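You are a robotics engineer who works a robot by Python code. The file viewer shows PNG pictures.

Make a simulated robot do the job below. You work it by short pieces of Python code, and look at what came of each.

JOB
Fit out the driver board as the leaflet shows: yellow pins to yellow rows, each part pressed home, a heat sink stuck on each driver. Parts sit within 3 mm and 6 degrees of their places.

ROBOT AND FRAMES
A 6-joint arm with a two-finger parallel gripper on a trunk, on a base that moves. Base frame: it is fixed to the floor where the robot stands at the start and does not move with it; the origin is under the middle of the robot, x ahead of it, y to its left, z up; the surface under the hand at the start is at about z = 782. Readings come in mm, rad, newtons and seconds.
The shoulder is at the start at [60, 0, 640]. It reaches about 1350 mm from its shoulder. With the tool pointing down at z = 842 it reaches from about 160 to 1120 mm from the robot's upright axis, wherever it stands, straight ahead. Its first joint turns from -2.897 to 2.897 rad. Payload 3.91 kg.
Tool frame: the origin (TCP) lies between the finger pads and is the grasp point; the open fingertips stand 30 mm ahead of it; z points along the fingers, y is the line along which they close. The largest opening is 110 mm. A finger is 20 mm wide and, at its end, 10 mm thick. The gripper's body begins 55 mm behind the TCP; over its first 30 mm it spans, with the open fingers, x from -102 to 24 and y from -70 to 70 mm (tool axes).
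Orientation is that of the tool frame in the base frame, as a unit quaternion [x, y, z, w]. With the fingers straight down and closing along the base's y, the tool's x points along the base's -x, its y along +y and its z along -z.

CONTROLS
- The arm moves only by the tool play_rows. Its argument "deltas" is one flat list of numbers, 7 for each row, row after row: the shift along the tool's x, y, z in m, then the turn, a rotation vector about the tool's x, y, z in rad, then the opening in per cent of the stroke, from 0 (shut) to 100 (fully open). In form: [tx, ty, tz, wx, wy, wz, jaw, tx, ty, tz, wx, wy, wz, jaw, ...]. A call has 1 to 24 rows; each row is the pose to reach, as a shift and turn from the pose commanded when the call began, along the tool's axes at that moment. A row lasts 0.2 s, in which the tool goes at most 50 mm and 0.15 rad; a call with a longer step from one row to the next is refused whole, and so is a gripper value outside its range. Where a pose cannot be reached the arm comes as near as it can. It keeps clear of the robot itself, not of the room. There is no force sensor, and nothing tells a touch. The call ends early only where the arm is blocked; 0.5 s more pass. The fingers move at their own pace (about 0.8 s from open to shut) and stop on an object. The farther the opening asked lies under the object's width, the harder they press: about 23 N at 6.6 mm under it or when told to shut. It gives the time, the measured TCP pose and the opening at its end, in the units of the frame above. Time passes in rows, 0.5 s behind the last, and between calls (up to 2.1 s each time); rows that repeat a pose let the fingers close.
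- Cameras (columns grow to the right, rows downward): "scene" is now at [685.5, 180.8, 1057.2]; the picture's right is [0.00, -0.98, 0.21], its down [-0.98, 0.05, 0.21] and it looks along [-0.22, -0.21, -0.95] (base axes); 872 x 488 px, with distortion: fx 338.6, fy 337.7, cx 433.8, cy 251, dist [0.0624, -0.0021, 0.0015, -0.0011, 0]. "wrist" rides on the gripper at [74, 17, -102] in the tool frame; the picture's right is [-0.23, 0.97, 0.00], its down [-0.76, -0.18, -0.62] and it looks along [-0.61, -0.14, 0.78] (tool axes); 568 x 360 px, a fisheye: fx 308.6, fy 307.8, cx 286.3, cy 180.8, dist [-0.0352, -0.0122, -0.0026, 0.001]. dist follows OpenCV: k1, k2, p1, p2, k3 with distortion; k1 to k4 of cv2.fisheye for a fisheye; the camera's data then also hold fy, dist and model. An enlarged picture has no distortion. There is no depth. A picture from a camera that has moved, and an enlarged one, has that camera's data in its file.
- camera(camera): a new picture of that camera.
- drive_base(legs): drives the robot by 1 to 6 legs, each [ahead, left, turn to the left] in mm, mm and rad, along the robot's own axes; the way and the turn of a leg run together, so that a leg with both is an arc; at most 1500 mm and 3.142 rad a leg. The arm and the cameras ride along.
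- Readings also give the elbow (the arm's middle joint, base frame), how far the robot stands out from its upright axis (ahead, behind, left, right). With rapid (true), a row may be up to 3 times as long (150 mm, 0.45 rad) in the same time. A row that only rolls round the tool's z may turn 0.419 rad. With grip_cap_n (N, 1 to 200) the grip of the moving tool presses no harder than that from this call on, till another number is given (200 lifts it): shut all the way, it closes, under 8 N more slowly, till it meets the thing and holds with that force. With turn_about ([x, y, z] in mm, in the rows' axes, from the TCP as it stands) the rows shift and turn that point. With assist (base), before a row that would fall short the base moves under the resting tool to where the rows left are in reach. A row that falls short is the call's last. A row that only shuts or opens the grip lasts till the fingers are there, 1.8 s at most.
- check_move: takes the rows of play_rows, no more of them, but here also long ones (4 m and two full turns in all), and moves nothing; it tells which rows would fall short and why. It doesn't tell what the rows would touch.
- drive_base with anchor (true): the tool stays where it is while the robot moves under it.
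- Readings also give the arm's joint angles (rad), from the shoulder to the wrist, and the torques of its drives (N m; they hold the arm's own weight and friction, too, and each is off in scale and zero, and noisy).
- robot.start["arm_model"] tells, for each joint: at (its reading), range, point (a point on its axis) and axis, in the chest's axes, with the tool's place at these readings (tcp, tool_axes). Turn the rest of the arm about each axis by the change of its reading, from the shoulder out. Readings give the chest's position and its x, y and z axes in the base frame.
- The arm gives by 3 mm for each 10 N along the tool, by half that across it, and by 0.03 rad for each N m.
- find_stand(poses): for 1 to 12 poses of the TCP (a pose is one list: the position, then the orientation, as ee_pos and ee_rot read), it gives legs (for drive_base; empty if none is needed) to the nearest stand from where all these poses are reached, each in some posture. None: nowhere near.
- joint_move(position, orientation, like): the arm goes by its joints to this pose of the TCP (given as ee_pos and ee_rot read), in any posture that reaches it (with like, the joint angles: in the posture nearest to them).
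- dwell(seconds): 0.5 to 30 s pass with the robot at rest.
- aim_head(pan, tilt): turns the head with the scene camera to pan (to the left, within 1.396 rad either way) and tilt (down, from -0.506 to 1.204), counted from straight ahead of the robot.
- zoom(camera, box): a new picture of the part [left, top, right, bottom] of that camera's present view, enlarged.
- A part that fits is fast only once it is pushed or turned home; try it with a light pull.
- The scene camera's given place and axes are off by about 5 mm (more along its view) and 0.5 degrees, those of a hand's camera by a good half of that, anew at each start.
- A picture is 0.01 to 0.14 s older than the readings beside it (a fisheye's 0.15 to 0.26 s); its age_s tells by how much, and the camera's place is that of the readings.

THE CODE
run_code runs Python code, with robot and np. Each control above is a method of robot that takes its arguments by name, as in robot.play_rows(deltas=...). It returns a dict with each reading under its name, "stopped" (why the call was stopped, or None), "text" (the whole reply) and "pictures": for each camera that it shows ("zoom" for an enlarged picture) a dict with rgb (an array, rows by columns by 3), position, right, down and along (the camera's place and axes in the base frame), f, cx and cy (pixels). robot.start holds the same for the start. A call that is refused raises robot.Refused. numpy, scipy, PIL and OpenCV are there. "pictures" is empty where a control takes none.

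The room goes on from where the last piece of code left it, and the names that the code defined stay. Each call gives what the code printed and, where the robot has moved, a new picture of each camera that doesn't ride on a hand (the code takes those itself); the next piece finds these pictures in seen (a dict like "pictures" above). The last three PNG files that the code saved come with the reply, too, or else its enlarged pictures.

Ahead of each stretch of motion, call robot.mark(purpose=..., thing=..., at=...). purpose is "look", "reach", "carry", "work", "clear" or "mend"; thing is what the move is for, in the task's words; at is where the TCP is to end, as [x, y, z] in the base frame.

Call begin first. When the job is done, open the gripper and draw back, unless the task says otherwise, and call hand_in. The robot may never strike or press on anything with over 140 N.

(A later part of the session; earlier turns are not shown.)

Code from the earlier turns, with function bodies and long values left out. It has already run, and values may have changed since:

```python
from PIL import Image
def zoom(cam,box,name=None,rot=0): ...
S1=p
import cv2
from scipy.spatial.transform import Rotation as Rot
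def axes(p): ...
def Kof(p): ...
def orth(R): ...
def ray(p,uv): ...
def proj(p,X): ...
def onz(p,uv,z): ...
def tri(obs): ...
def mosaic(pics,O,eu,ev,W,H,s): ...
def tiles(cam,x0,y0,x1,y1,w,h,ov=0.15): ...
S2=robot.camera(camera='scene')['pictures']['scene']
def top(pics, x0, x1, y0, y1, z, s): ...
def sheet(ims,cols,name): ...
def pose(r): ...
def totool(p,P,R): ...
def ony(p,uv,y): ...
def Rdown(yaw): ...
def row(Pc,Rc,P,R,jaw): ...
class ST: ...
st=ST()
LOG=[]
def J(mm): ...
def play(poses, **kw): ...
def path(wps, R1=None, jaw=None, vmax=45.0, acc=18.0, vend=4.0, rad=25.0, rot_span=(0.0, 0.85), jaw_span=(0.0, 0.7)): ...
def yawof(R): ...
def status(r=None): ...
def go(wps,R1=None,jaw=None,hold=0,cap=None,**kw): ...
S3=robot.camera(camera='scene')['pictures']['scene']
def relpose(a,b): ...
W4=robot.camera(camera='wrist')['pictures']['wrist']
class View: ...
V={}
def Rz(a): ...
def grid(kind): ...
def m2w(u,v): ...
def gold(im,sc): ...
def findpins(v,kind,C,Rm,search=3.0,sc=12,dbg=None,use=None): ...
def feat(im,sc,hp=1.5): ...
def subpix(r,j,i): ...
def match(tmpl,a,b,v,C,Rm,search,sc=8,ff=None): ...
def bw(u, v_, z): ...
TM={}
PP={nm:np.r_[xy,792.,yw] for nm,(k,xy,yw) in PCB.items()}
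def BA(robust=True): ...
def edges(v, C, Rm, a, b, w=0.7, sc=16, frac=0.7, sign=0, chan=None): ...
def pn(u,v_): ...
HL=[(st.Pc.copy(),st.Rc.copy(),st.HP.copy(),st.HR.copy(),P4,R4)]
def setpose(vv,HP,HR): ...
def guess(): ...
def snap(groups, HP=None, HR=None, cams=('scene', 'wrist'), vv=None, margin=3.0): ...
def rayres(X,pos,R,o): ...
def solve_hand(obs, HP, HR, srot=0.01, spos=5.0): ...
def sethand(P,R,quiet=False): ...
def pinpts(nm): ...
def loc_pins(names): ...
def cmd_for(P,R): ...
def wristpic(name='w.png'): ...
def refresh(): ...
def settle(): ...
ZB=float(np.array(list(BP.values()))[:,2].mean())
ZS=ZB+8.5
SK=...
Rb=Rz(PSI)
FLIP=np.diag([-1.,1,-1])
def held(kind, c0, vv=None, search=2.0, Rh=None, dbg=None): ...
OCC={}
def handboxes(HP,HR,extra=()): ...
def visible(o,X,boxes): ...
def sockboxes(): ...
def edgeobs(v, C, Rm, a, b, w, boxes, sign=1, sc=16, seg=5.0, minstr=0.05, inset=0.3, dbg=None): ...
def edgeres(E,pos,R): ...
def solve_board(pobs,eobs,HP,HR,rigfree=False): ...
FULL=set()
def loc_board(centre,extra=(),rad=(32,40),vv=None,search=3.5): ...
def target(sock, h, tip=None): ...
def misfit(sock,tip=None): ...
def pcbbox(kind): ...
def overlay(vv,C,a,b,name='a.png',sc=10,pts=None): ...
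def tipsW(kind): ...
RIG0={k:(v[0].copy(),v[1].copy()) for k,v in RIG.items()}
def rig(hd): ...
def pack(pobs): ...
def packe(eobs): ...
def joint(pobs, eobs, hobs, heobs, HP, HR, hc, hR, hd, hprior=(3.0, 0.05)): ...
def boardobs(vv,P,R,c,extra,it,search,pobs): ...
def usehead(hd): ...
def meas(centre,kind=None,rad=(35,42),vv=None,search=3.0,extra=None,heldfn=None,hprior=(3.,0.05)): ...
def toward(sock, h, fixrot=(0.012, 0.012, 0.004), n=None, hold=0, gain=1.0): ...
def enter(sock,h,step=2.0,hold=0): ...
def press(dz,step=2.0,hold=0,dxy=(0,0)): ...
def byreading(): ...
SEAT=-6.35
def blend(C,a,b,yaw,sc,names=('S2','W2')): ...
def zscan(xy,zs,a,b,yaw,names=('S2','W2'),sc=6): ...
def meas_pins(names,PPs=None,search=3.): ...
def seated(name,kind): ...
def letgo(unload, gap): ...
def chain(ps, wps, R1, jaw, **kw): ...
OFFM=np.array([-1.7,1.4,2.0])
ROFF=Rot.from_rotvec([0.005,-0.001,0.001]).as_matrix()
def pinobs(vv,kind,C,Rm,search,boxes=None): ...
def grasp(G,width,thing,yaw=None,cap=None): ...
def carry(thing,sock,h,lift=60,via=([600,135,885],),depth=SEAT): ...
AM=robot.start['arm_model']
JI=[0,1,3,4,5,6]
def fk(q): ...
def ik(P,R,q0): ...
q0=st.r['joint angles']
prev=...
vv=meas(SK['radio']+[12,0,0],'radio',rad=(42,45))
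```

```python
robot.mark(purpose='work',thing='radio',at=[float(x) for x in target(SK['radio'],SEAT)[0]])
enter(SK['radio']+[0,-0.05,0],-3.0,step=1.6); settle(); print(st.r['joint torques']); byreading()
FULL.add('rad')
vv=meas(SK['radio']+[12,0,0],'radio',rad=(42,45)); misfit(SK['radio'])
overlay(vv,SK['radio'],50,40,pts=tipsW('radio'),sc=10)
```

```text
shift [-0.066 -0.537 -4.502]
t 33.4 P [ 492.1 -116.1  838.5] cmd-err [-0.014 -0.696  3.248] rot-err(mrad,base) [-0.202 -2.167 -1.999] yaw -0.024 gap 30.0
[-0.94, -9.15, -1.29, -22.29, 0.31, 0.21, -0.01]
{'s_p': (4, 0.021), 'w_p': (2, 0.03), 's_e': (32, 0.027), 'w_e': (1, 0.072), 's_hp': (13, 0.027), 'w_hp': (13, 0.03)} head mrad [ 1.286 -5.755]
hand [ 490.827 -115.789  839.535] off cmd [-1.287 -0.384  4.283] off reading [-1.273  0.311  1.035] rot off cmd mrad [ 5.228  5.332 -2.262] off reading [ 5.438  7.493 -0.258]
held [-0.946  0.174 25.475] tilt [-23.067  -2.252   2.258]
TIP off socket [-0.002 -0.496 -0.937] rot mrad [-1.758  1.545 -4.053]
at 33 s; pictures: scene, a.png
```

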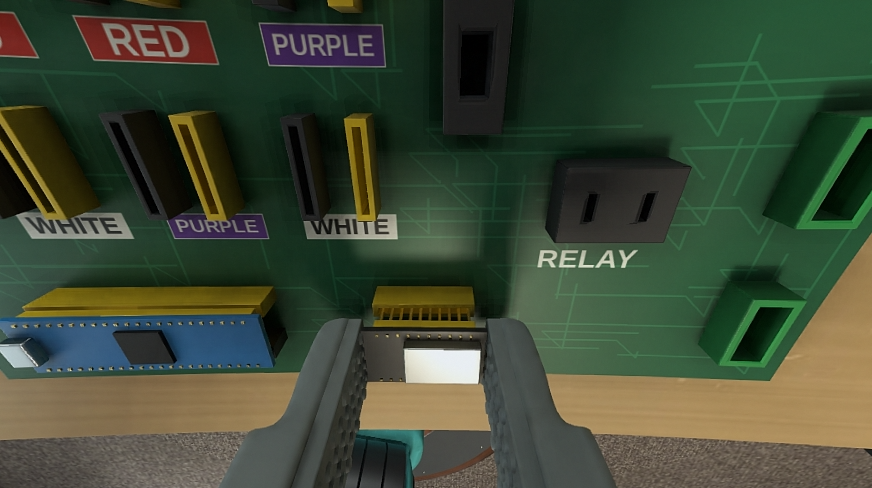

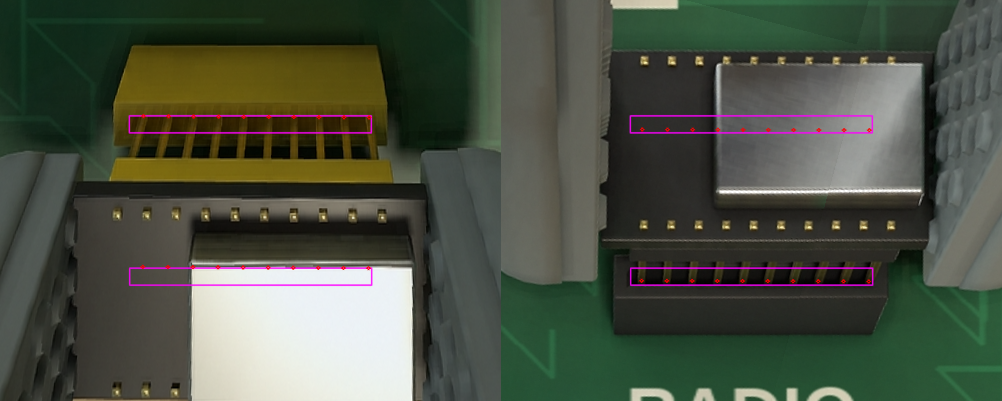

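```python
press(10.0,dxy=(0,0.3)); settle(); print(st.r['joint torques']); byreading()
vv=meas(SK['radio']+[12,0,0],'radio',rad=(42,45)); misfit(SK['radio'])
overlay(vv,SK['radio'],50,40,sc=10)
```

```text
t 35.2 P [ 490.5 -114.9  832.8] cmd-err [-1.614  0.204  7.548] rot-err(mrad,base) [ 1.798 -2.189 -1.997] yaw -0.024 gap 30.0
[-1.13, -3.77, -1.07, -14.93, 0.49, -0.45, 0.0]
{'s_p': (5, 0.013), 'w_p': (2, 0.097), 's_e': (35, 0.031), 'w_e': (1, 0.048), 's_hp': (13, 0.028), 'w_hp': (13, 0.026)} head mrad [ 1.261 -5.961]
hand [ 490.757 -115.515  834.082] off cmd [-1.356 -0.41   8.829] off reading [ 0.257 -0.615  1.282] rot off cmd mrad [ 5.768  3.985 -2.259] off reading [ 3.976  6.17  -0.252]
held [-0.992  0.182 25.476] tilt [-21.075  -2.836   2.847]
TIP off socket [ 0.025 -0.174 -6.39 ] rot mrad [ 0.798 -0.388 -3.475]
at 35 s; pictures: scene, a.png
```

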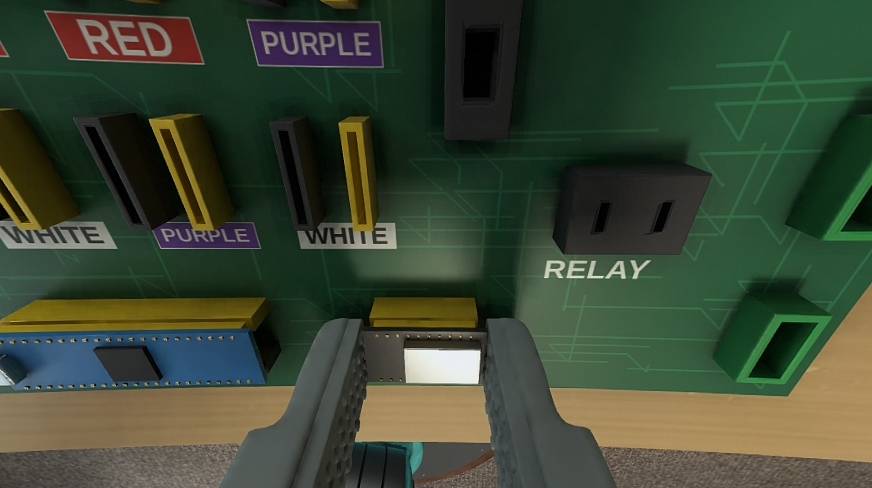

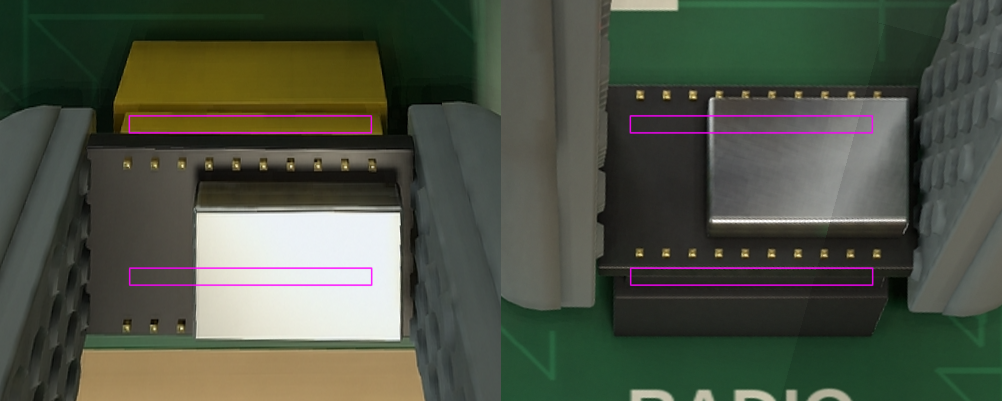

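```python
def onx(p,uv,x):
    d=ray(p,uv); o=np.array(p['position'],float); return o+d*((x-o[0])/d[:,0])[:,None]
wp=dict(W4); wp['position']=RIG0['wrist'][0]; wp['right'],wp['down'],wp['along']=RIG0['wrist'][1].T
for x in(12,16,20,24):
    print(x,'black',onx(wp,np.array([(180,512),(985,380),(145,610),(1048,492)])/2,x).round(0).tolist(),'teal',onx(wp,np.array([(150,628),(1045,525),(118,718),(1115,690)])/2,x).round(0).tolist())
# leaflet's left edge and its stand
for nm,ob in {'base near':[(V['S2'].pic(S2),(522,207)),(V['S3'].pic(S3),(565,328)),(V['S1'].pic(S1),(341,415))],'base far':[(V['S3'].pic(S3),(641,3)),(V['S1'].pic(S1),(352,200))],'prop':[(V['S3'].pic(S3),(757,51)),(V['S1'].pic(S1),(425,225))],'prop low':[(V['S3'].pic(S3),(678,313)),(V['S2'].pic(S2),(617,112))]}.items(): print(nm,tri(ob))
p=V['S1'].pic(S1); print('top',ony(p,[(661,80),(652,86)],41))
# more landmarks on the board
caps=[(np.array([597.,y,800.]),Rb,np.array([4.5,4.5,6])) for y in(-29.4,-63.4,-97.4)]
OCC.update({f'cap{i}':c for i,c in enumerate(caps)})
sb=sockboxes()+caps; cand=[]
for x in np.arange(480,602,3.):
    for y in np.arange(-208,12,3.):
        C=np.array([x,y,ZB]); pts=np.array([C+[sx*5.2,sy*5.2,0] for sx in(-1,-.5,0,.5,1) for sy in(-1,-.5,0,.5,1)])
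        if not visible(V['W2'].pos,pts,sb).all(): continue
        t=V['W2'].patch(C,9,9,8)[0]; f=feat(t,8); gx,gy=cv2.Sobel(f,cv2.CV_32F,1,0)[4:-4,4:-4],cv2.Sobel(f,cv2.CV_32F,0,1)[4:-4,4:-4]
        ev_=np.linalg.eigvalsh([[(gx*gx).mean(),(gx*gy).mean()],[(gx*gy).mean(),(gy*gy).mean()]])[0]; cand.append((ev_,C,t))
cand.sort(key=lambda a:-a[0]); keep=[]
for e_,C,t in cand:
    if e_<12 or any(abs(C-k[1]).max()<7 for k in keep): continue
    keep.append((e_,C,t))
n0=len(TM)
for i,(e_,C,t) in enumerate(keep):
    ok=[]
    for vn in('S2','W4','S1'):
        m=match(t,9,9,V[vn],C,np.eye(3),1.0)
        if m and m[1]>0.8 and np.linalg.norm(m[0]-C)<0.15: ok.append(vn)
    if ok: TM[f'k{i}']=(C,9,9,t)
print(len(keep),n0,len(TM))
im=V['W2'].patch([540,-98,ZB],240,140,5)[0].copy()
for n,(C,a,b,t) in TM.items():
    u,v_=(22-C[1])*5,(610-C[0])*5; cv2.rectangle(im,(int(u-a*2.5),int(v_-b*2.5)),(int(u+a*2.5),int(v_+b*2.5)),(255,0,255),1)
Image.fromarray(im).save('a.png')
```

```text
12 black [[12.0, -70.0, -47.0], [12.0, 64.0, -46.0], [12.0, -69.0, -68.0], [12.0, 64.0, -67.0]] teal [[12.0, -66.0, -72.0], [12.0, 61.0, -72.0], [12.0, -68.0, -89.0], [12.0, 62.0, -96.0]]
16 black [[16.0, -65.0, -50.0], [16.0, 61.0, -49.0], [16.0, -64.0, -70.0], [16.0, 61.0, -70.0]] teal [[16.0, -61.0, -74.0], [16.0, 58.0, -74.0], [16.0, -62.0, -90.0], [16.0, 59.0, -97.0]]
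20 black [[20.0, -59.0, -54.0], [20.0, 58.0, -53.0], [20.0, -58.0, -73.0], [20.0, 58.0, -72.0]] teal [[20.0, -55.0, -75.0], [20.0, 55.0, -76.0], [20.0, -56.0, -91.0], [20.0, 56.0, -97.0]]
24 black [[24.0, -53.0, -57.0], [24.0, 55.0, -57.0], [24.0, -52.0, -75.0], [24.0, 55.0, -74.0]] teal [[24.0, -50.0, -77.0], [24.0, 52.0, -78.0], [24.0, -51.0, -92.0], [24.0, 53.0, -97.0]]
base near (array([645.84 ,  38.036, 777.475]), [np.float64(0.5709485052635876), np.float64(0.3058203929315519), np.float64(0.6864935235322351)])
base far (array([836.64 ,  41.786, 784.56 ]), [np.float64(0.30509123223428364), np.float64(0.30509123223411394)])
prop (array([827.723, -45.332, 778.459]), [np.float64(0.7380996079884481), np.float64(0.7380996079885521)])
prop low (array([704.087,  49.893, 875.897]), [np.float64(14.168374279163023), np.float64(14.168374279163226)])
top [[ 798.458   41.    1043.935]
 [ 798.022   41.    1041.455]]
73 21 88
at 35 s; pictures: a.png
```

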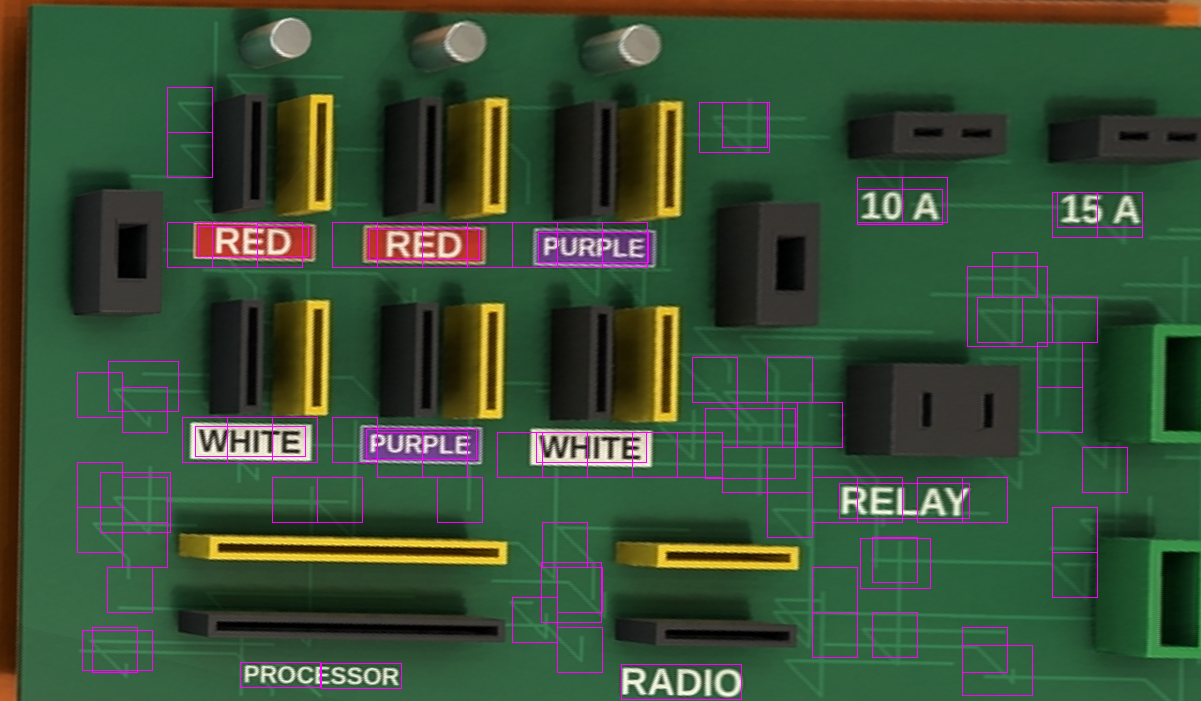

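```python
def release(thing,unload,gap):
    robot.mark(purpose='clear',thing=thing,at=[float(x) for x in st.HP+[0,0,30]])
    return play(letgo(unload,gap))
def hover(thing,G,yaw,gap,above=9.,via=([600,140,885],),lift=48,last=35):
    st.off=OFFM.copy(); st.roff=ROFF.copy()
    Pc,Rc=cmd_for(np.array(G)+[0,0,above],Rdown(yaw))
    robot.mark(purpose='reach',thing=thing,at=[float(x) for x in G])
    go([st.Pc+[0,0,lift]]+[np.array(v,float) for v in via]+[Pc+[0,0,last],Pc],Rc,J(gap),rad=35,rot_span=(0.15,0.8),jaw_span=(0.2,0.7),vend=1.5); settle()
seated('radio','radio')
release('radio',6.5,39)
OFFM=np.array([-1.3,1.4,1.0]); ROFF=Rot.from_rotvec([0.006,0.001,0.0]).as_matrix()
def Gdrv(n,depth=3.4): return np.r_[PP[n][:2],PP[n][2]-depth+30]
hover('white driver',Gdrv('white1'),PP['white1'][3],27)
print(st.r['stands out'])
vv=meas_pins(['white1'])
sheet([v.patch(PP['white1'][:3],40,40,10,Rz(PP['white1'][3]))[0] for v in vv.values()],2,'a.png')
```

```text
t 39.8 P [750.5 314.7 828.4] cmd-err [-1.267 -0.248  1.358] rot-err(mrad,base) [-0.032  2.894 -0.584] yaw 0.034 gap 27.1
t 40.3 P [750.6 314.8 828.5] cmd-err [-1.167 -0.148  1.458] rot-err(mrad,base) [ 0.002  0.895 -0.578] yaw 0.034 gap 27.1
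[863.0, 305.0, 379.0, 305.0]
{'s_p': (16, 0.018), 'w_p': (16, 0.01)} head [ 0.626 -1.657]
hand [749.179 315.729 828.65 ] off cmd [-2.588  0.781  1.608] off reading [-1.421  0.929  0.15 ] rot off cmd mrad [ 5.242  4.686 -0.495] off reading [5.241 3.79  0.08 ]
at 40 s; pictures: scene, a.png
```

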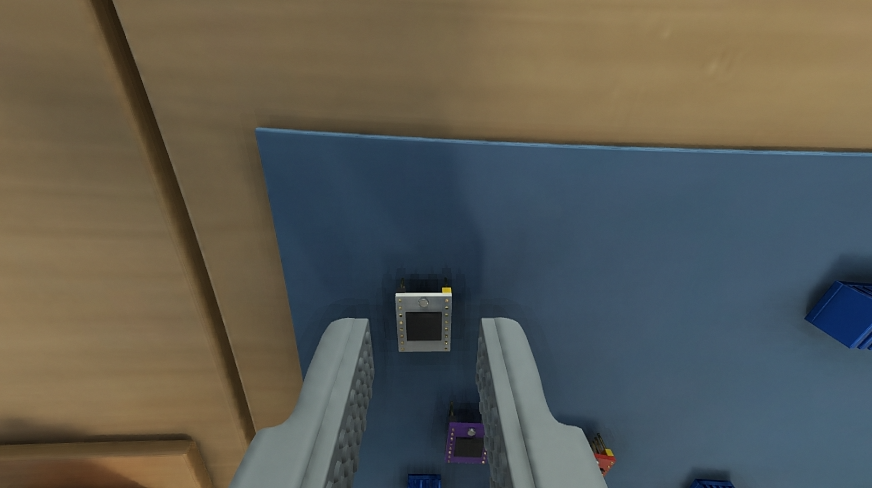

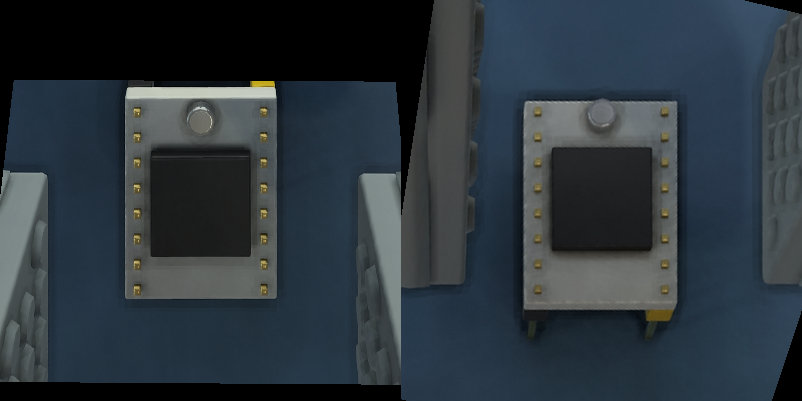

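```python
r=grasp(Gdrv('white1'),15.3,'white driver',PP['white1'][3])
st.HP,st.HR=guess()
dbg=[]; vh=held('drv',[0,0,26.6],search=1.2,dbg=dbg); sheet(dbg,2,'a.png')
```

```text
t 41.5 P [750.9 314.3 820.4] cmd-err [-2.156 -1.267  2.966] rot-err(mrad,base) [-0.032  2.894 -0.584] yaw 0.034 gap 14.5
held [ 0.408  0.143 25.936] tilt mrad (part axes) [5.47  2.412 0.599] {'scene': (16, 0.035), 'wrist': (13, 0.071)}
at 42 s; pictures: scene, a.png
```

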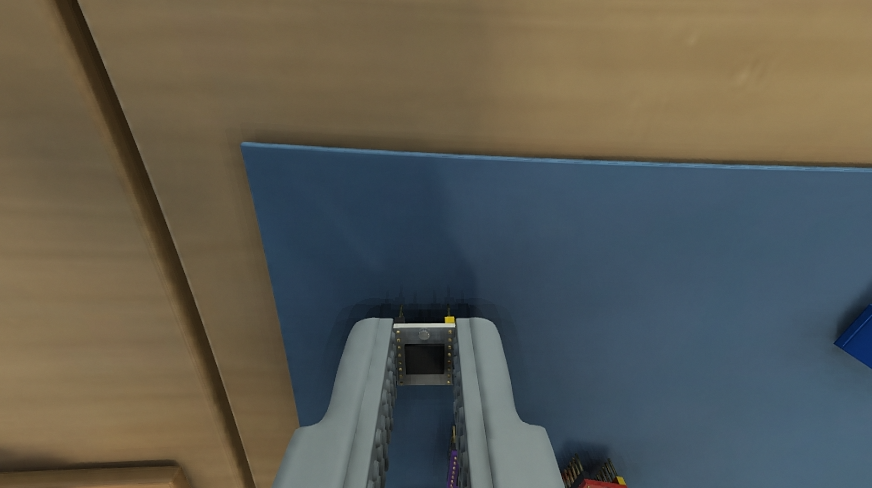

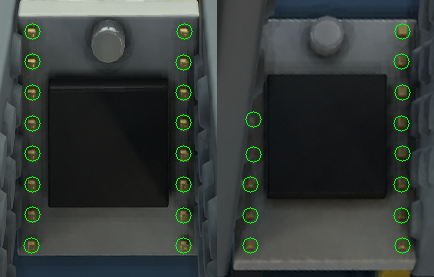

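```python
def fingerboxes(P,R):
    g=st.r['finger_gap']/2
    return [(P+R@[0,s*(g+7.8),-10],R,np.array([10.3,8,40])) for s in(1,-1)]
def meas(centre,kind=None,rad=(35,42),vv=None,search=3.0,extra=None,heldfn=None,hprior=(3.,0.05)):
    P,R=guess(); c=np.array(centre,float); hc,hR,hd=st.hc,st.hR,st.hd; pobs=[]
    if vv is None: vv=snap([[c+[sx*rad[0],sy*rad[1],0] for sx in(-1,1) for sy in(-1,1)]],P,R,margin=0)
    else: setpose(vv,P,R)
    for it in range(4):
        st.hc,st.hR=hc,hR
        ex=extra() if extra else (pcbbox(kind) if kind else [])
        pobs,eobs=boardobs(vv,P,R,c,ex,it,search,pobs)
        hobs=pinobs(vv,kind,P+R@hc,R@hR,1.2 if it==0 else 0.6,fingerboxes(P,R)) if kind else []
        heobs={}
        if heldfn: hobs,heobs=heldfn(vv,P,R,hc,hR,it)
        P,R,hc,hR,hd,info=joint(pobs,eobs,hobs,heobs,P,R,hc,hR,hd,hprior); usehead(hd); setpose(vv,P,R)
    st.hc,st.hR=hc,hR; print(info,'head',hd*1000); sethand(P,R,True); print('hand',P,'off',st.off,Rot.from_matrix(st.roff).as_rotvec()*1000,end=' ')
    if kind or heldfn: print('held',hc,'tilt',Rot.from_matrix(FLIP.T@hR).as_rotvec()*1000)
    st.vv=vv; return vv
OFFB=np.array([-0.9,-0.4,1.5]); ROFFB=Rot.from_rotvec([0.005,0.003,0.001]).as_matrix()
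carry('white driver',SK['d10'],3.2,via=([590,135,885],))
vv=meas(SK['d10']+[5,0,0],'drv',rad=(42,42)); misfit(SK['d10'])
overlay(vv,SK['d10'],50,50,pts=tipsW('drv'),sc=10)
```

```text
t 44.7 P [539.6 -30.8 843.9] cmd-err [ 0.04  -2.87   1.259] rot-err(mrad,base) [-1.545 -0.57   1.599] yaw -0.018 gap 14.5
t 45.2 P [539.6 -30.6 843.9] cmd-err [ 0.04  -2.67   1.259] rot-err(mrad,base) [-1.545 -0.57   1.599] yaw -0.018 gap 14.5
{'s_p': (9, 0.022), 'w_p': (15, 0.029), 's_e': (56, 0.03), 'w_e': (28, 0.031), 's_hp': (16, 0.042), 'w_hp': (9, 0.074)} head [ 0.904 -5.203]
hand [537.878 -30.577 844.652] off [-1.682 -2.647  2.011] [3.038 3.991 0.483] held [ 0.138  0.165 26.274] tilt [ 5.55  -0.912  3.977]
TIP off socket [-0.471 -2.313  3.374] rot mrad [-1.905 -2.355  2.879]
at 45 s; pictures: scene, a.png
```

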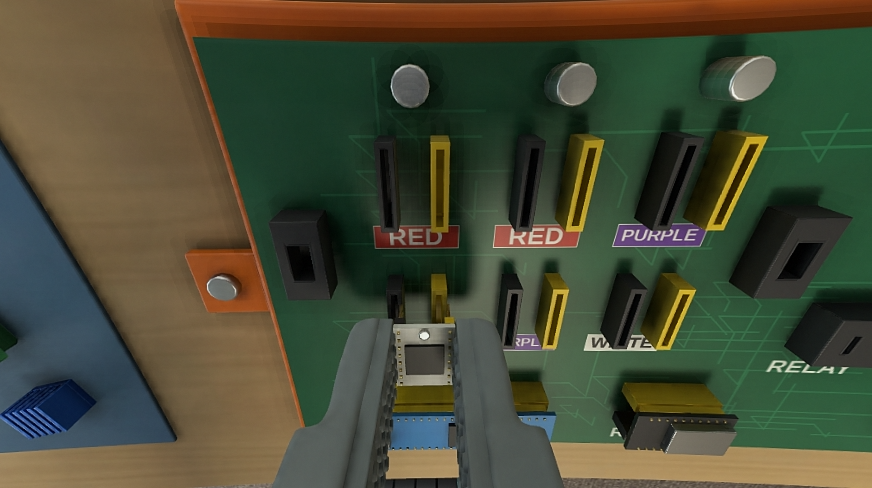

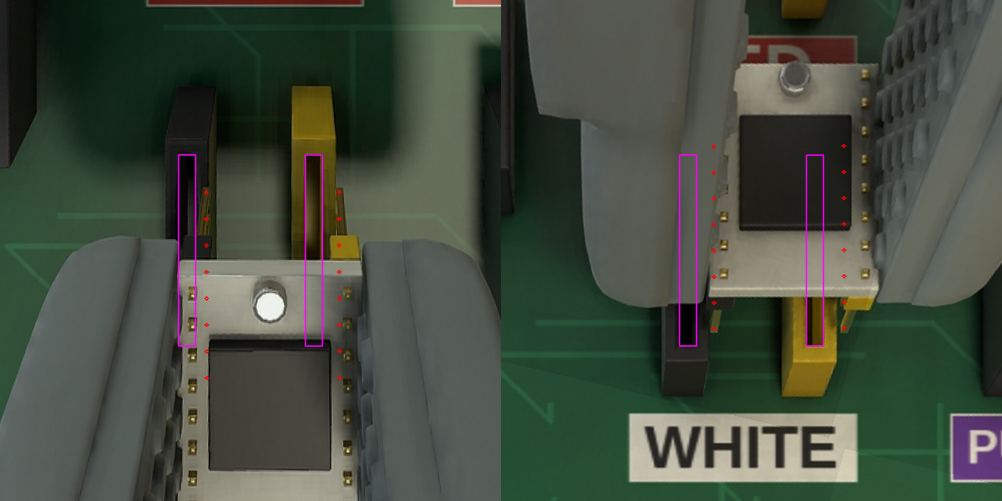

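```python
CORR=[]
def align(sock,h,wy=0.35,eqy=-0.55,n=3,**kw):
    # sideways, the arm settles back toward its usual offset after a long move: allow for it
    back=(1-wy)*(eqy-st.off[1]) if abs(st.off[1]-eqy)>0.5 else 0.
    o0=st.off.copy(); c0=st.Pc.copy()
    toward(np.array(sock)-[0,back,0],h,n=n,**kw); settle(); st.off=st.off+[0,back,0]; CORR.append([c0,o0,st.Pc.copy()])
align(SK['d10'],1.0,fixrot=(0.025,0.025,0.012))
vv=meas(SK['d10']+[5,0,0],'drv',rad=(42,42)); misfit(SK['d10'])
overlay(vv,SK['d10'],40,40,pts=tipsW('drv'),sc=12)
```

```text
shift [ 0.512  0.941 -2.374] turn [0. 0. 0.]
t 46.5 P [540.1 -29.3 842.9] cmd-err [ 0.028 -2.312  2.633] rot-err(mrad,base) [-3.559 -2.561 -0.396] yaw -0.0201 gap 14.5
{'s_p': (8, 0.009), 'w_p': (13, 0.025), 's_e': (53, 0.031), 'w_e': (23, 0.041), 's_hp': (16, 0.038), 'w_hp': (9, 0.067)} head [ 1.005 -4.92 ]
hand [538.536 -28.148 842.587] off [-1.536 -1.159  2.32 ] [1.747 4.041 0.624] held [ 0.165  0.138 26.248] tilt [ 4.654 -0.703  3.617]
TIP off socket [0.114 0.043 1.335] rot mrad [-4.092 -2.119  2.663]
at 46 s; pictures: scene, a.png
```

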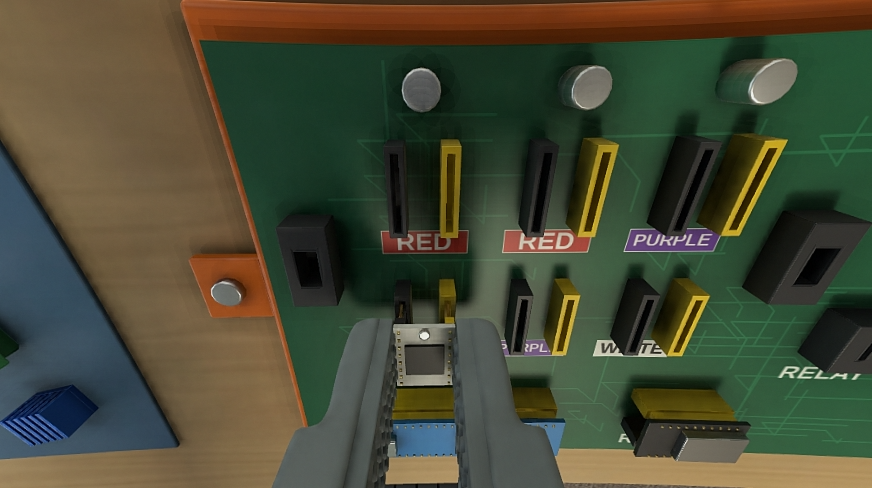

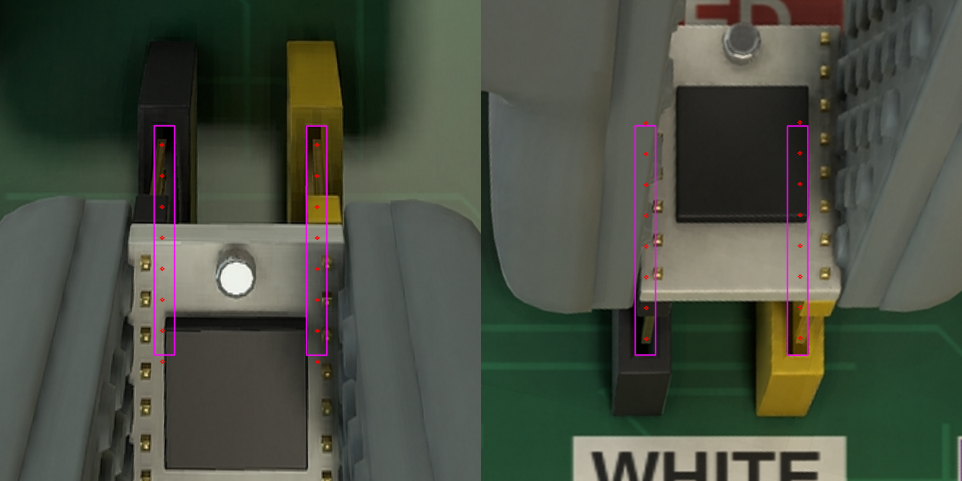

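```python
def insert(thing,name,kind,force_mm=7.0,seat=SEAT,dy=0.,rad=(42,42),ctr=(5,0,0),need=-0.5,**kw):
    sock=SK[name]; robot.mark(purpose='work',thing=thing,at=[float(x) for x in target(sock,seat)[0]])
    z0=st.off[2]
    enter(sock+[0,dy,0],-3.0,step=1.6); settle(); byreading()
    vv=meas(sock+ctr,kind,rad=rad,**kw); e,rv=misfit(sock)
    if e[2]>need or np.hypot(e[0],e[1])>0.9: print('NOT IN'); return False
    FULL.add({'radio':'rad','relay':'rel'}.get(name,name))
    give=st.off[2]-z0
    press(e[2]-seat+force_mm-give,dxy=tuple(-0.5*(Rb@e)[:2])); settle(); byreading(); print(st.r['joint torques'])
    vv=meas(sock+ctr,kind,rad=rad,**kw); e,rv=misfit(sock); st.give=st.off[2]-z0; print('give',st.give)
    return e[2]<seat+0.25
ok=insert('white driver','d10','drv',force_mm=6.5,dy=-0.15); print(ok)
overlay(st.vv,SK['d10'],40,40,sc=12)
```

```text
shift [-0.115 -0.191 -4.335]
t 48.0 P [539.2 -29.  840.1] cmd-err [-0.757 -1.821  4.169] rot-err(mrad,base) [-5.603 -6.53   1.619] yaw -0.0181 gap 14.5
{'s_p': (8, 0.016), 'w_p': (13, 0.015), 's_e': (53, 0.031), 'w_e': (23, 0.033), 's_hp': (16, 0.036), 'w_hp': (10, 0.067)} head [ 1.023 -4.749]
hand [538.543 -28.032 840.095] off [-1.414 -0.853  4.164] [-1.457 -0.502  0.696] held [ 0.223  0.118 26.26 ] tilt [5.629 0.174 3.525]
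TIP off socket [ 0.222  0.033 -1.168] rot mrad [-6.243 -5.841  2.636]
t 49.7 P [540.  -29.3 834.5] cmd-err [ 0.154 -2.107  8.408] rot-err(mrad,base) [-3.539 -0.561 -0.407] yaw -0.02 gap 14.5
[-1.79, -8.04, -1.39, -15.81, 0.9, 0.06, -0.04]
{'s_p': (8, 0.02), 'w_p': (13, 0.018), 's_e': (51, 0.033), 'w_e': (21, 0.035), 's_hp': (16, 0.035), 'w_hp': (10, 0.054)} head [ 1.102 -4.837]
hand [538.593 -28.092 835.179] off [-1.254 -0.899  9.086] [0.124 2.808 0.693] held [ 0.226  0.116 26.273] tilt [ 2.866 -1.157  3.733]
TIP off socket [ 0.16  -0.001 -6.097] rot mrad [-7.481 -3.833  2.849]
give 6.765682513800698
False
at 50 s; pictures: scene, a.png
```

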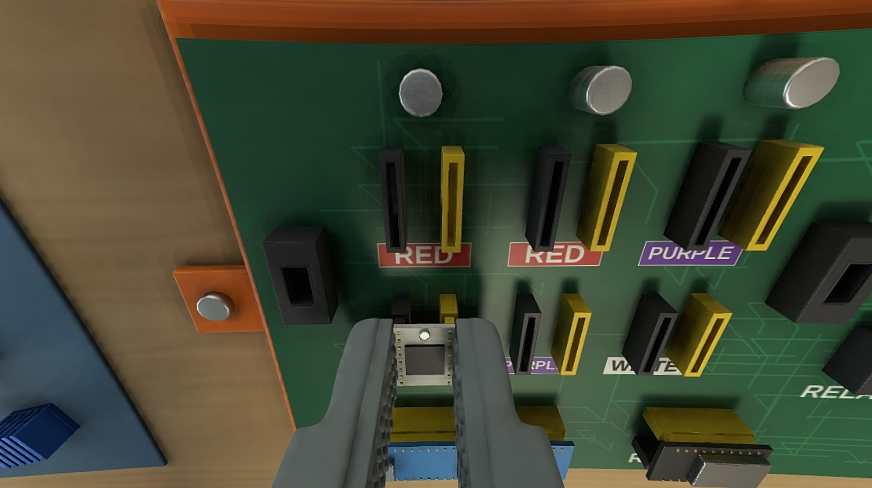

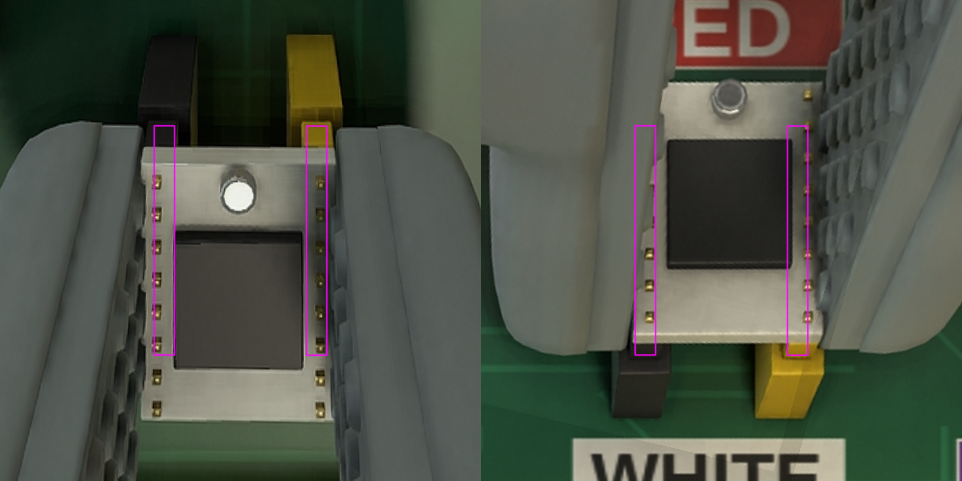

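```python
def endviews(vv,C,half,name='a.png',w=24,h=14,sc=30,lines=(0,2.5,4.1),top=8):
    ims=[]
    for cam,s in(('scene',1),('wrist',-1)):
        im,ok=vv[cam].rect(C+Rb@[s*half,w/2,top],-Rb[:,1],[0,0,-1.],w,h,sc); im=np.clip((im/255.)**0.6*255,0,255).astype(np.uint8)
        for z in lines:
            for u0 in(0,int(w*sc/2)-20,w*sc-40): cv2.line(im,(u0,int((top-z)*sc)),(u0+40,int((top-z)*sc)),(255,0,0),1)
        ims.append(im)
    sheet(ims,2,name)
Cw=st.HP+st.HR@st.hc
endviews(st.vv,np.r_[Cw[:2],ZS],10.16)
```

```text
at 50 s; pictures: a.png
```

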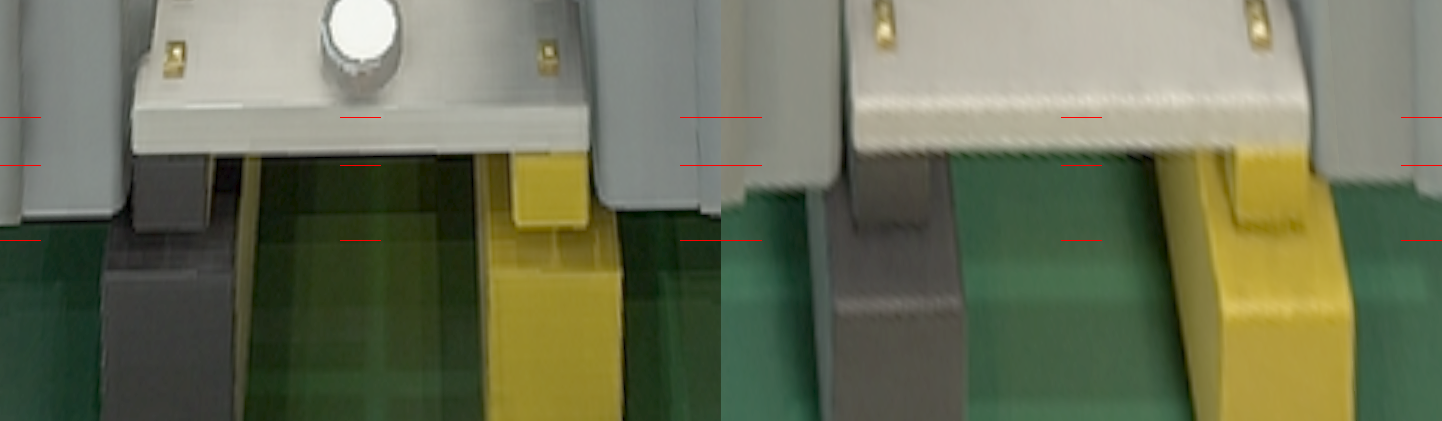

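```python
press(2.6,step=1.5); settle(); byreading(); print(st.r['joint torques'])
vv=meas(SK['d10']+[5,0,0],'drv',rad=(42,42)); misfit(SK['d10'])
Cw=st.HP+st.HR@st.hc
endviews(st.vv,np.r_[Cw[:2],ZS],10.16)
```

```text
t 50.7 P [540.  -29.3 834.5] cmd-err [ 0.154 -2.107 11.008] rot-err(mrad,base) [-1.5    3.419 -0.422] yaw -0.02 gap 14.5
[-1.95, -3.76, -1.59, -10.79, 0.91, -0.32, -0.08]
{'s_p': (8, 0.023), 'w_p': (13, 0.017), 's_e': (51, 0.03), 'w_e': (21, 0.033), 's_hp': (16, 0.033), 'w_hp': (10, 0.058)} head [ 1.078 -4.792]
hand [538.68  -28.152 835.113] off [-1.166 -0.958 11.62 ] [2.024 5.405 0.907] held [ 0.217  0.112 26.274] tilt [3.298 0.587 3.253]
TIP off socket [ 0.141  0.009 -6.165] rot mrad [-5.193  0.536  2.578]
at 51 s; pictures: scene, a.png
```

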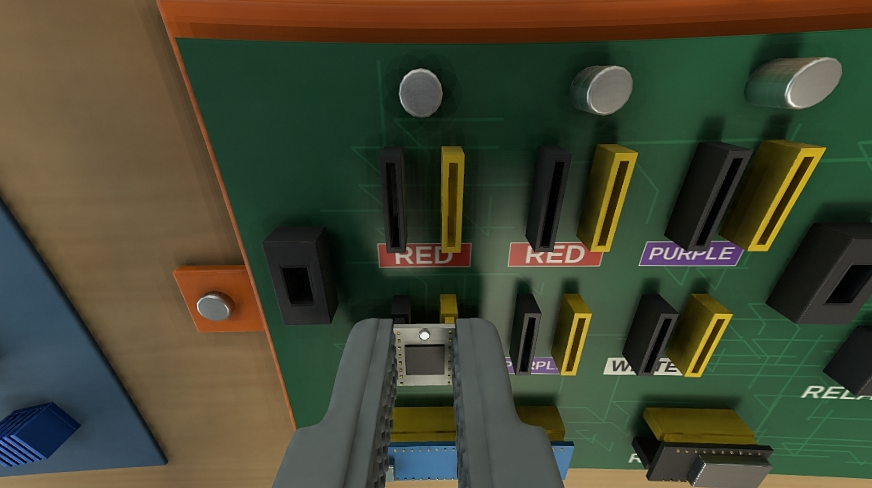

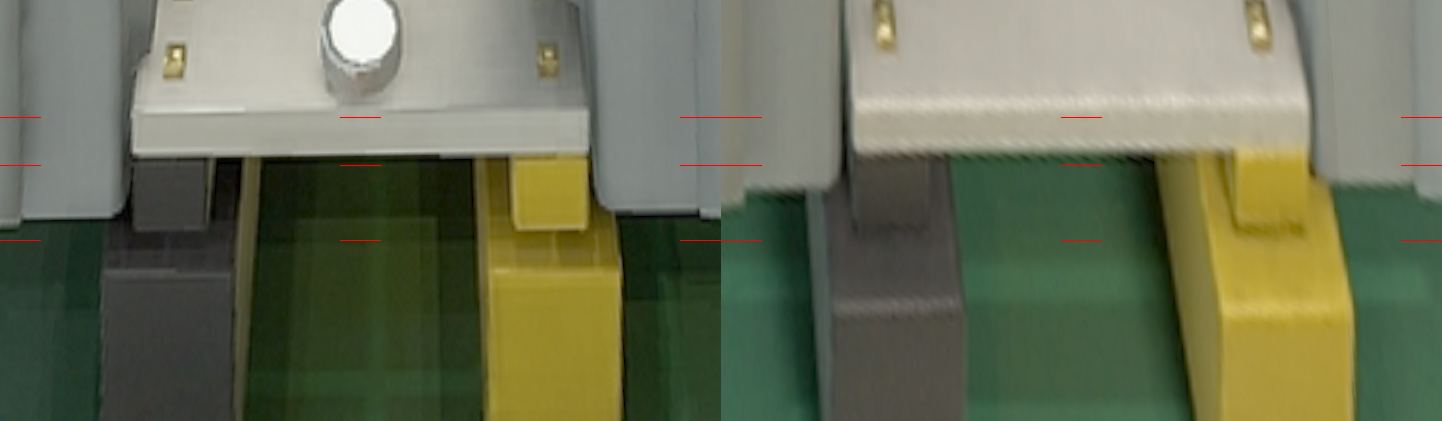

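```python
robot.mark(purpose='mend',thing='white driver',at=[float(x) for x in st.HP+[0,0,1]])
ps=letgo(9.0,19.5); P=ps[-1][0]
play(ps+[(P+[0,0,1.3],st.Rc,J(19.5)),(P+[0,0,2.5],st.Rc,J(19.5))]); settle(); byreading()
st.hc=st.hc+[0,0,1.0]
vv=meas(SK['d10']+[5,0,0],'drv',rad=(42,42)); misfit(SK['d10'])
```

```text
t 52.6 P [540.  -27.  835.9] cmd-err [0.154 0.193 0.908] rot-err(mrad,base) [-1.5    3.419 -0.422] yaw -0.02 gap 19.5
{'s_p': (8, 0.009), 'w_p': (15, 0.03), 's_e': (54, 0.03), 'w_e': (24, 0.033), 's_hp': (14, 0.192), 'w_hp': (16, 0.098)} head [ 1.011 -4.981]
hand [538.42  -26.177 836.706] off [-1.426  1.017  1.714] [1.605 7.242 0.782] held [ 0.746 -1.679 26.321] tilt [  3.673 -11.961   0.969]
TIP off socket [-0.617  0.176 -4.6  ] rot mrad [ -5.276 -10.192   0.234]
at 53 s; pictures: scene, 488_zoom.png, 489_zoom.png, 490_zoom.png
```

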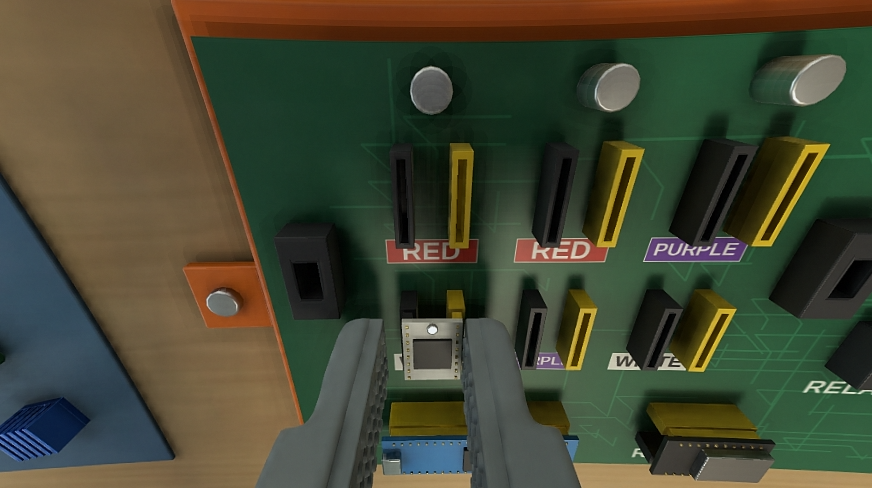

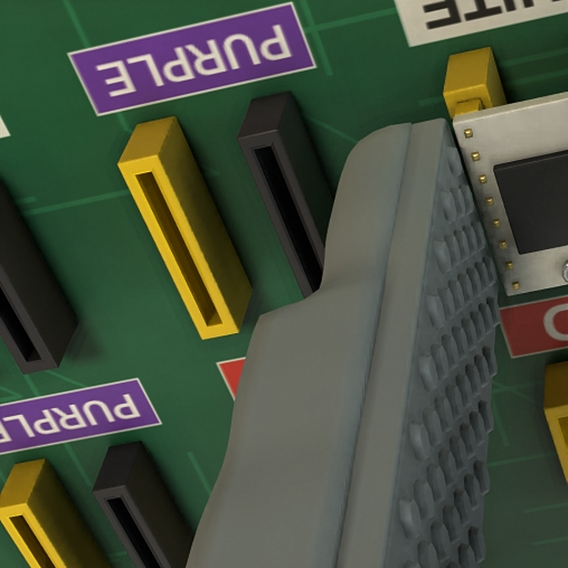

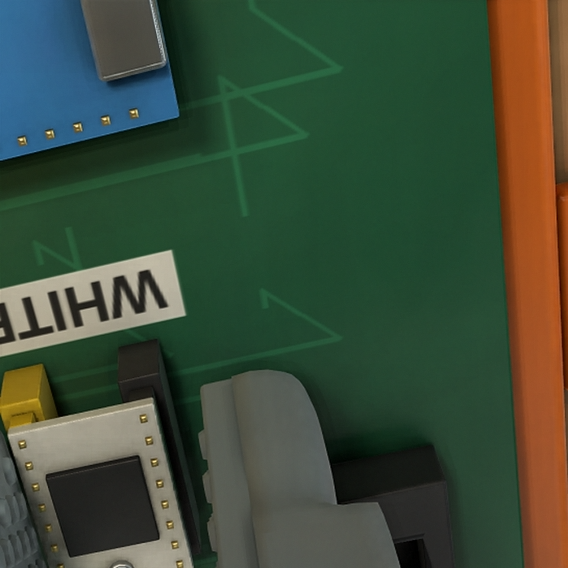

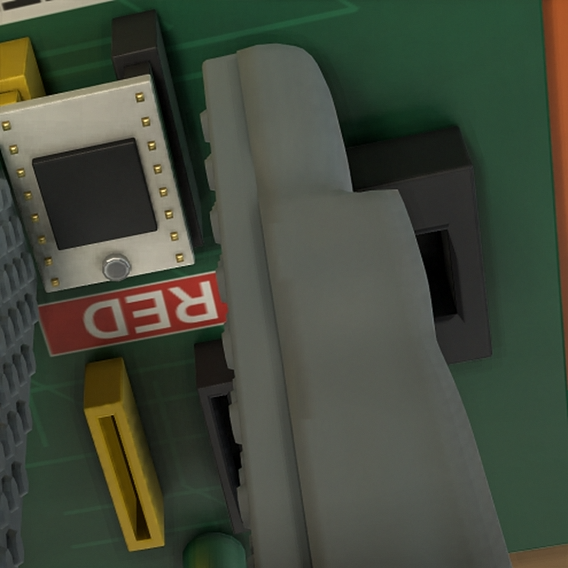

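```python
def expect(Cw,Rw=None):
    st.hc=st.HR.T@(np.array(Cw)-st.HP); st.hR=st.HR.T@(Rb if Rw is None else Rw)
expect(SK['d10']+[0.1,0,4.6])
vv=meas(SK['d10']+[5,0,0],'drv',vv=st.vv); misfit(SK['d10'])
Cw=st.HP+st.HR@st.hc
endviews(st.vv,np.r_[Cw[:2],ZS],10.16)
```

```text
{'s_p': (8, 0.017), 'w_p': (15, 0.029), 's_e': (53, 0.032), 'w_e': (24, 0.038), 's_hp': (16, 0.026), 'w_hp': (16, 0.03)} head [ 1.122 -4.754]
hand [538.432 -26.169 836.668] off [-1.415  1.024  1.675] [1.48  7.009 0.934] held [-0.134 -1.854 27.855] tilt [ 2.073 -3.018  0.71 ]
TIP off socket [ 0.185 -0.028 -6.172] rot mrad [-6.992 -1.485  0.088]
at 53 s; pictures: a.png
```

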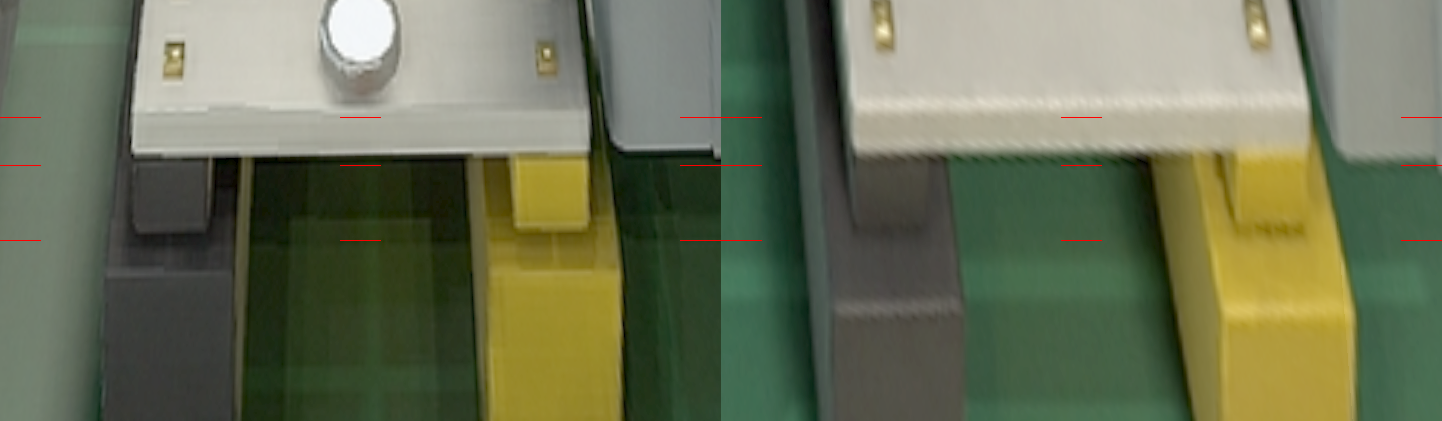

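```python
P=st.Pc+[0.1,-1.3,-0.6]
play([((st.Pc+P)/2,st.Rc,st.jaw),(P,st.Rc,st.jaw),(P,st.Rc,J(6.3))]+[(P+[0,0,-k*2.2],st.Rc,J(6.3)) for k in(1,2,3)]); settle(); byreading(); print(st.r['joint torques'])
st.hc=np.array([-0.1,0.1,27.6])
vv=meas(SK['d10']+[5,0,0],'drv',rad=(42,42)); misfit(SK['d10'])
Cw=st.HP+st.HR@st.hc
endviews(st.vv,np.r_[Cw[:2],ZS],10.16)
```

```text
t 54.7 P [539.6 -28.2 835.6] cmd-err [-0.346  0.293  7.808] rot-err(mrad,base) [ 0.499  3.399 -0.417] yaw -0.02 gap 14.3
[-0.35, -8.08, -1.72, -16.22, 0.04, -0.1, -0.06]
{'s_p': (8, 0.019), 'w_p': (13, 0.01), 's_e': (54, 0.035), 'w_e': (22, 0.034), 's_hp': (16, 0.025), 'w_hp': (9, 0.071)} head [ 1.135 -4.773]
hand [538.827 -28.17  836.295] off [-1.119  0.323  8.503] [2.134 6.955 1.114] held [ 0.248  0.143 27.772] tilt [1.115 1.447 2.525]
TIP off socket [ 0.188 -0.008 -6.48 ] rot mrad [-7.292  2.946  2.061]
at 55 s; pictures: scene, a.png
```

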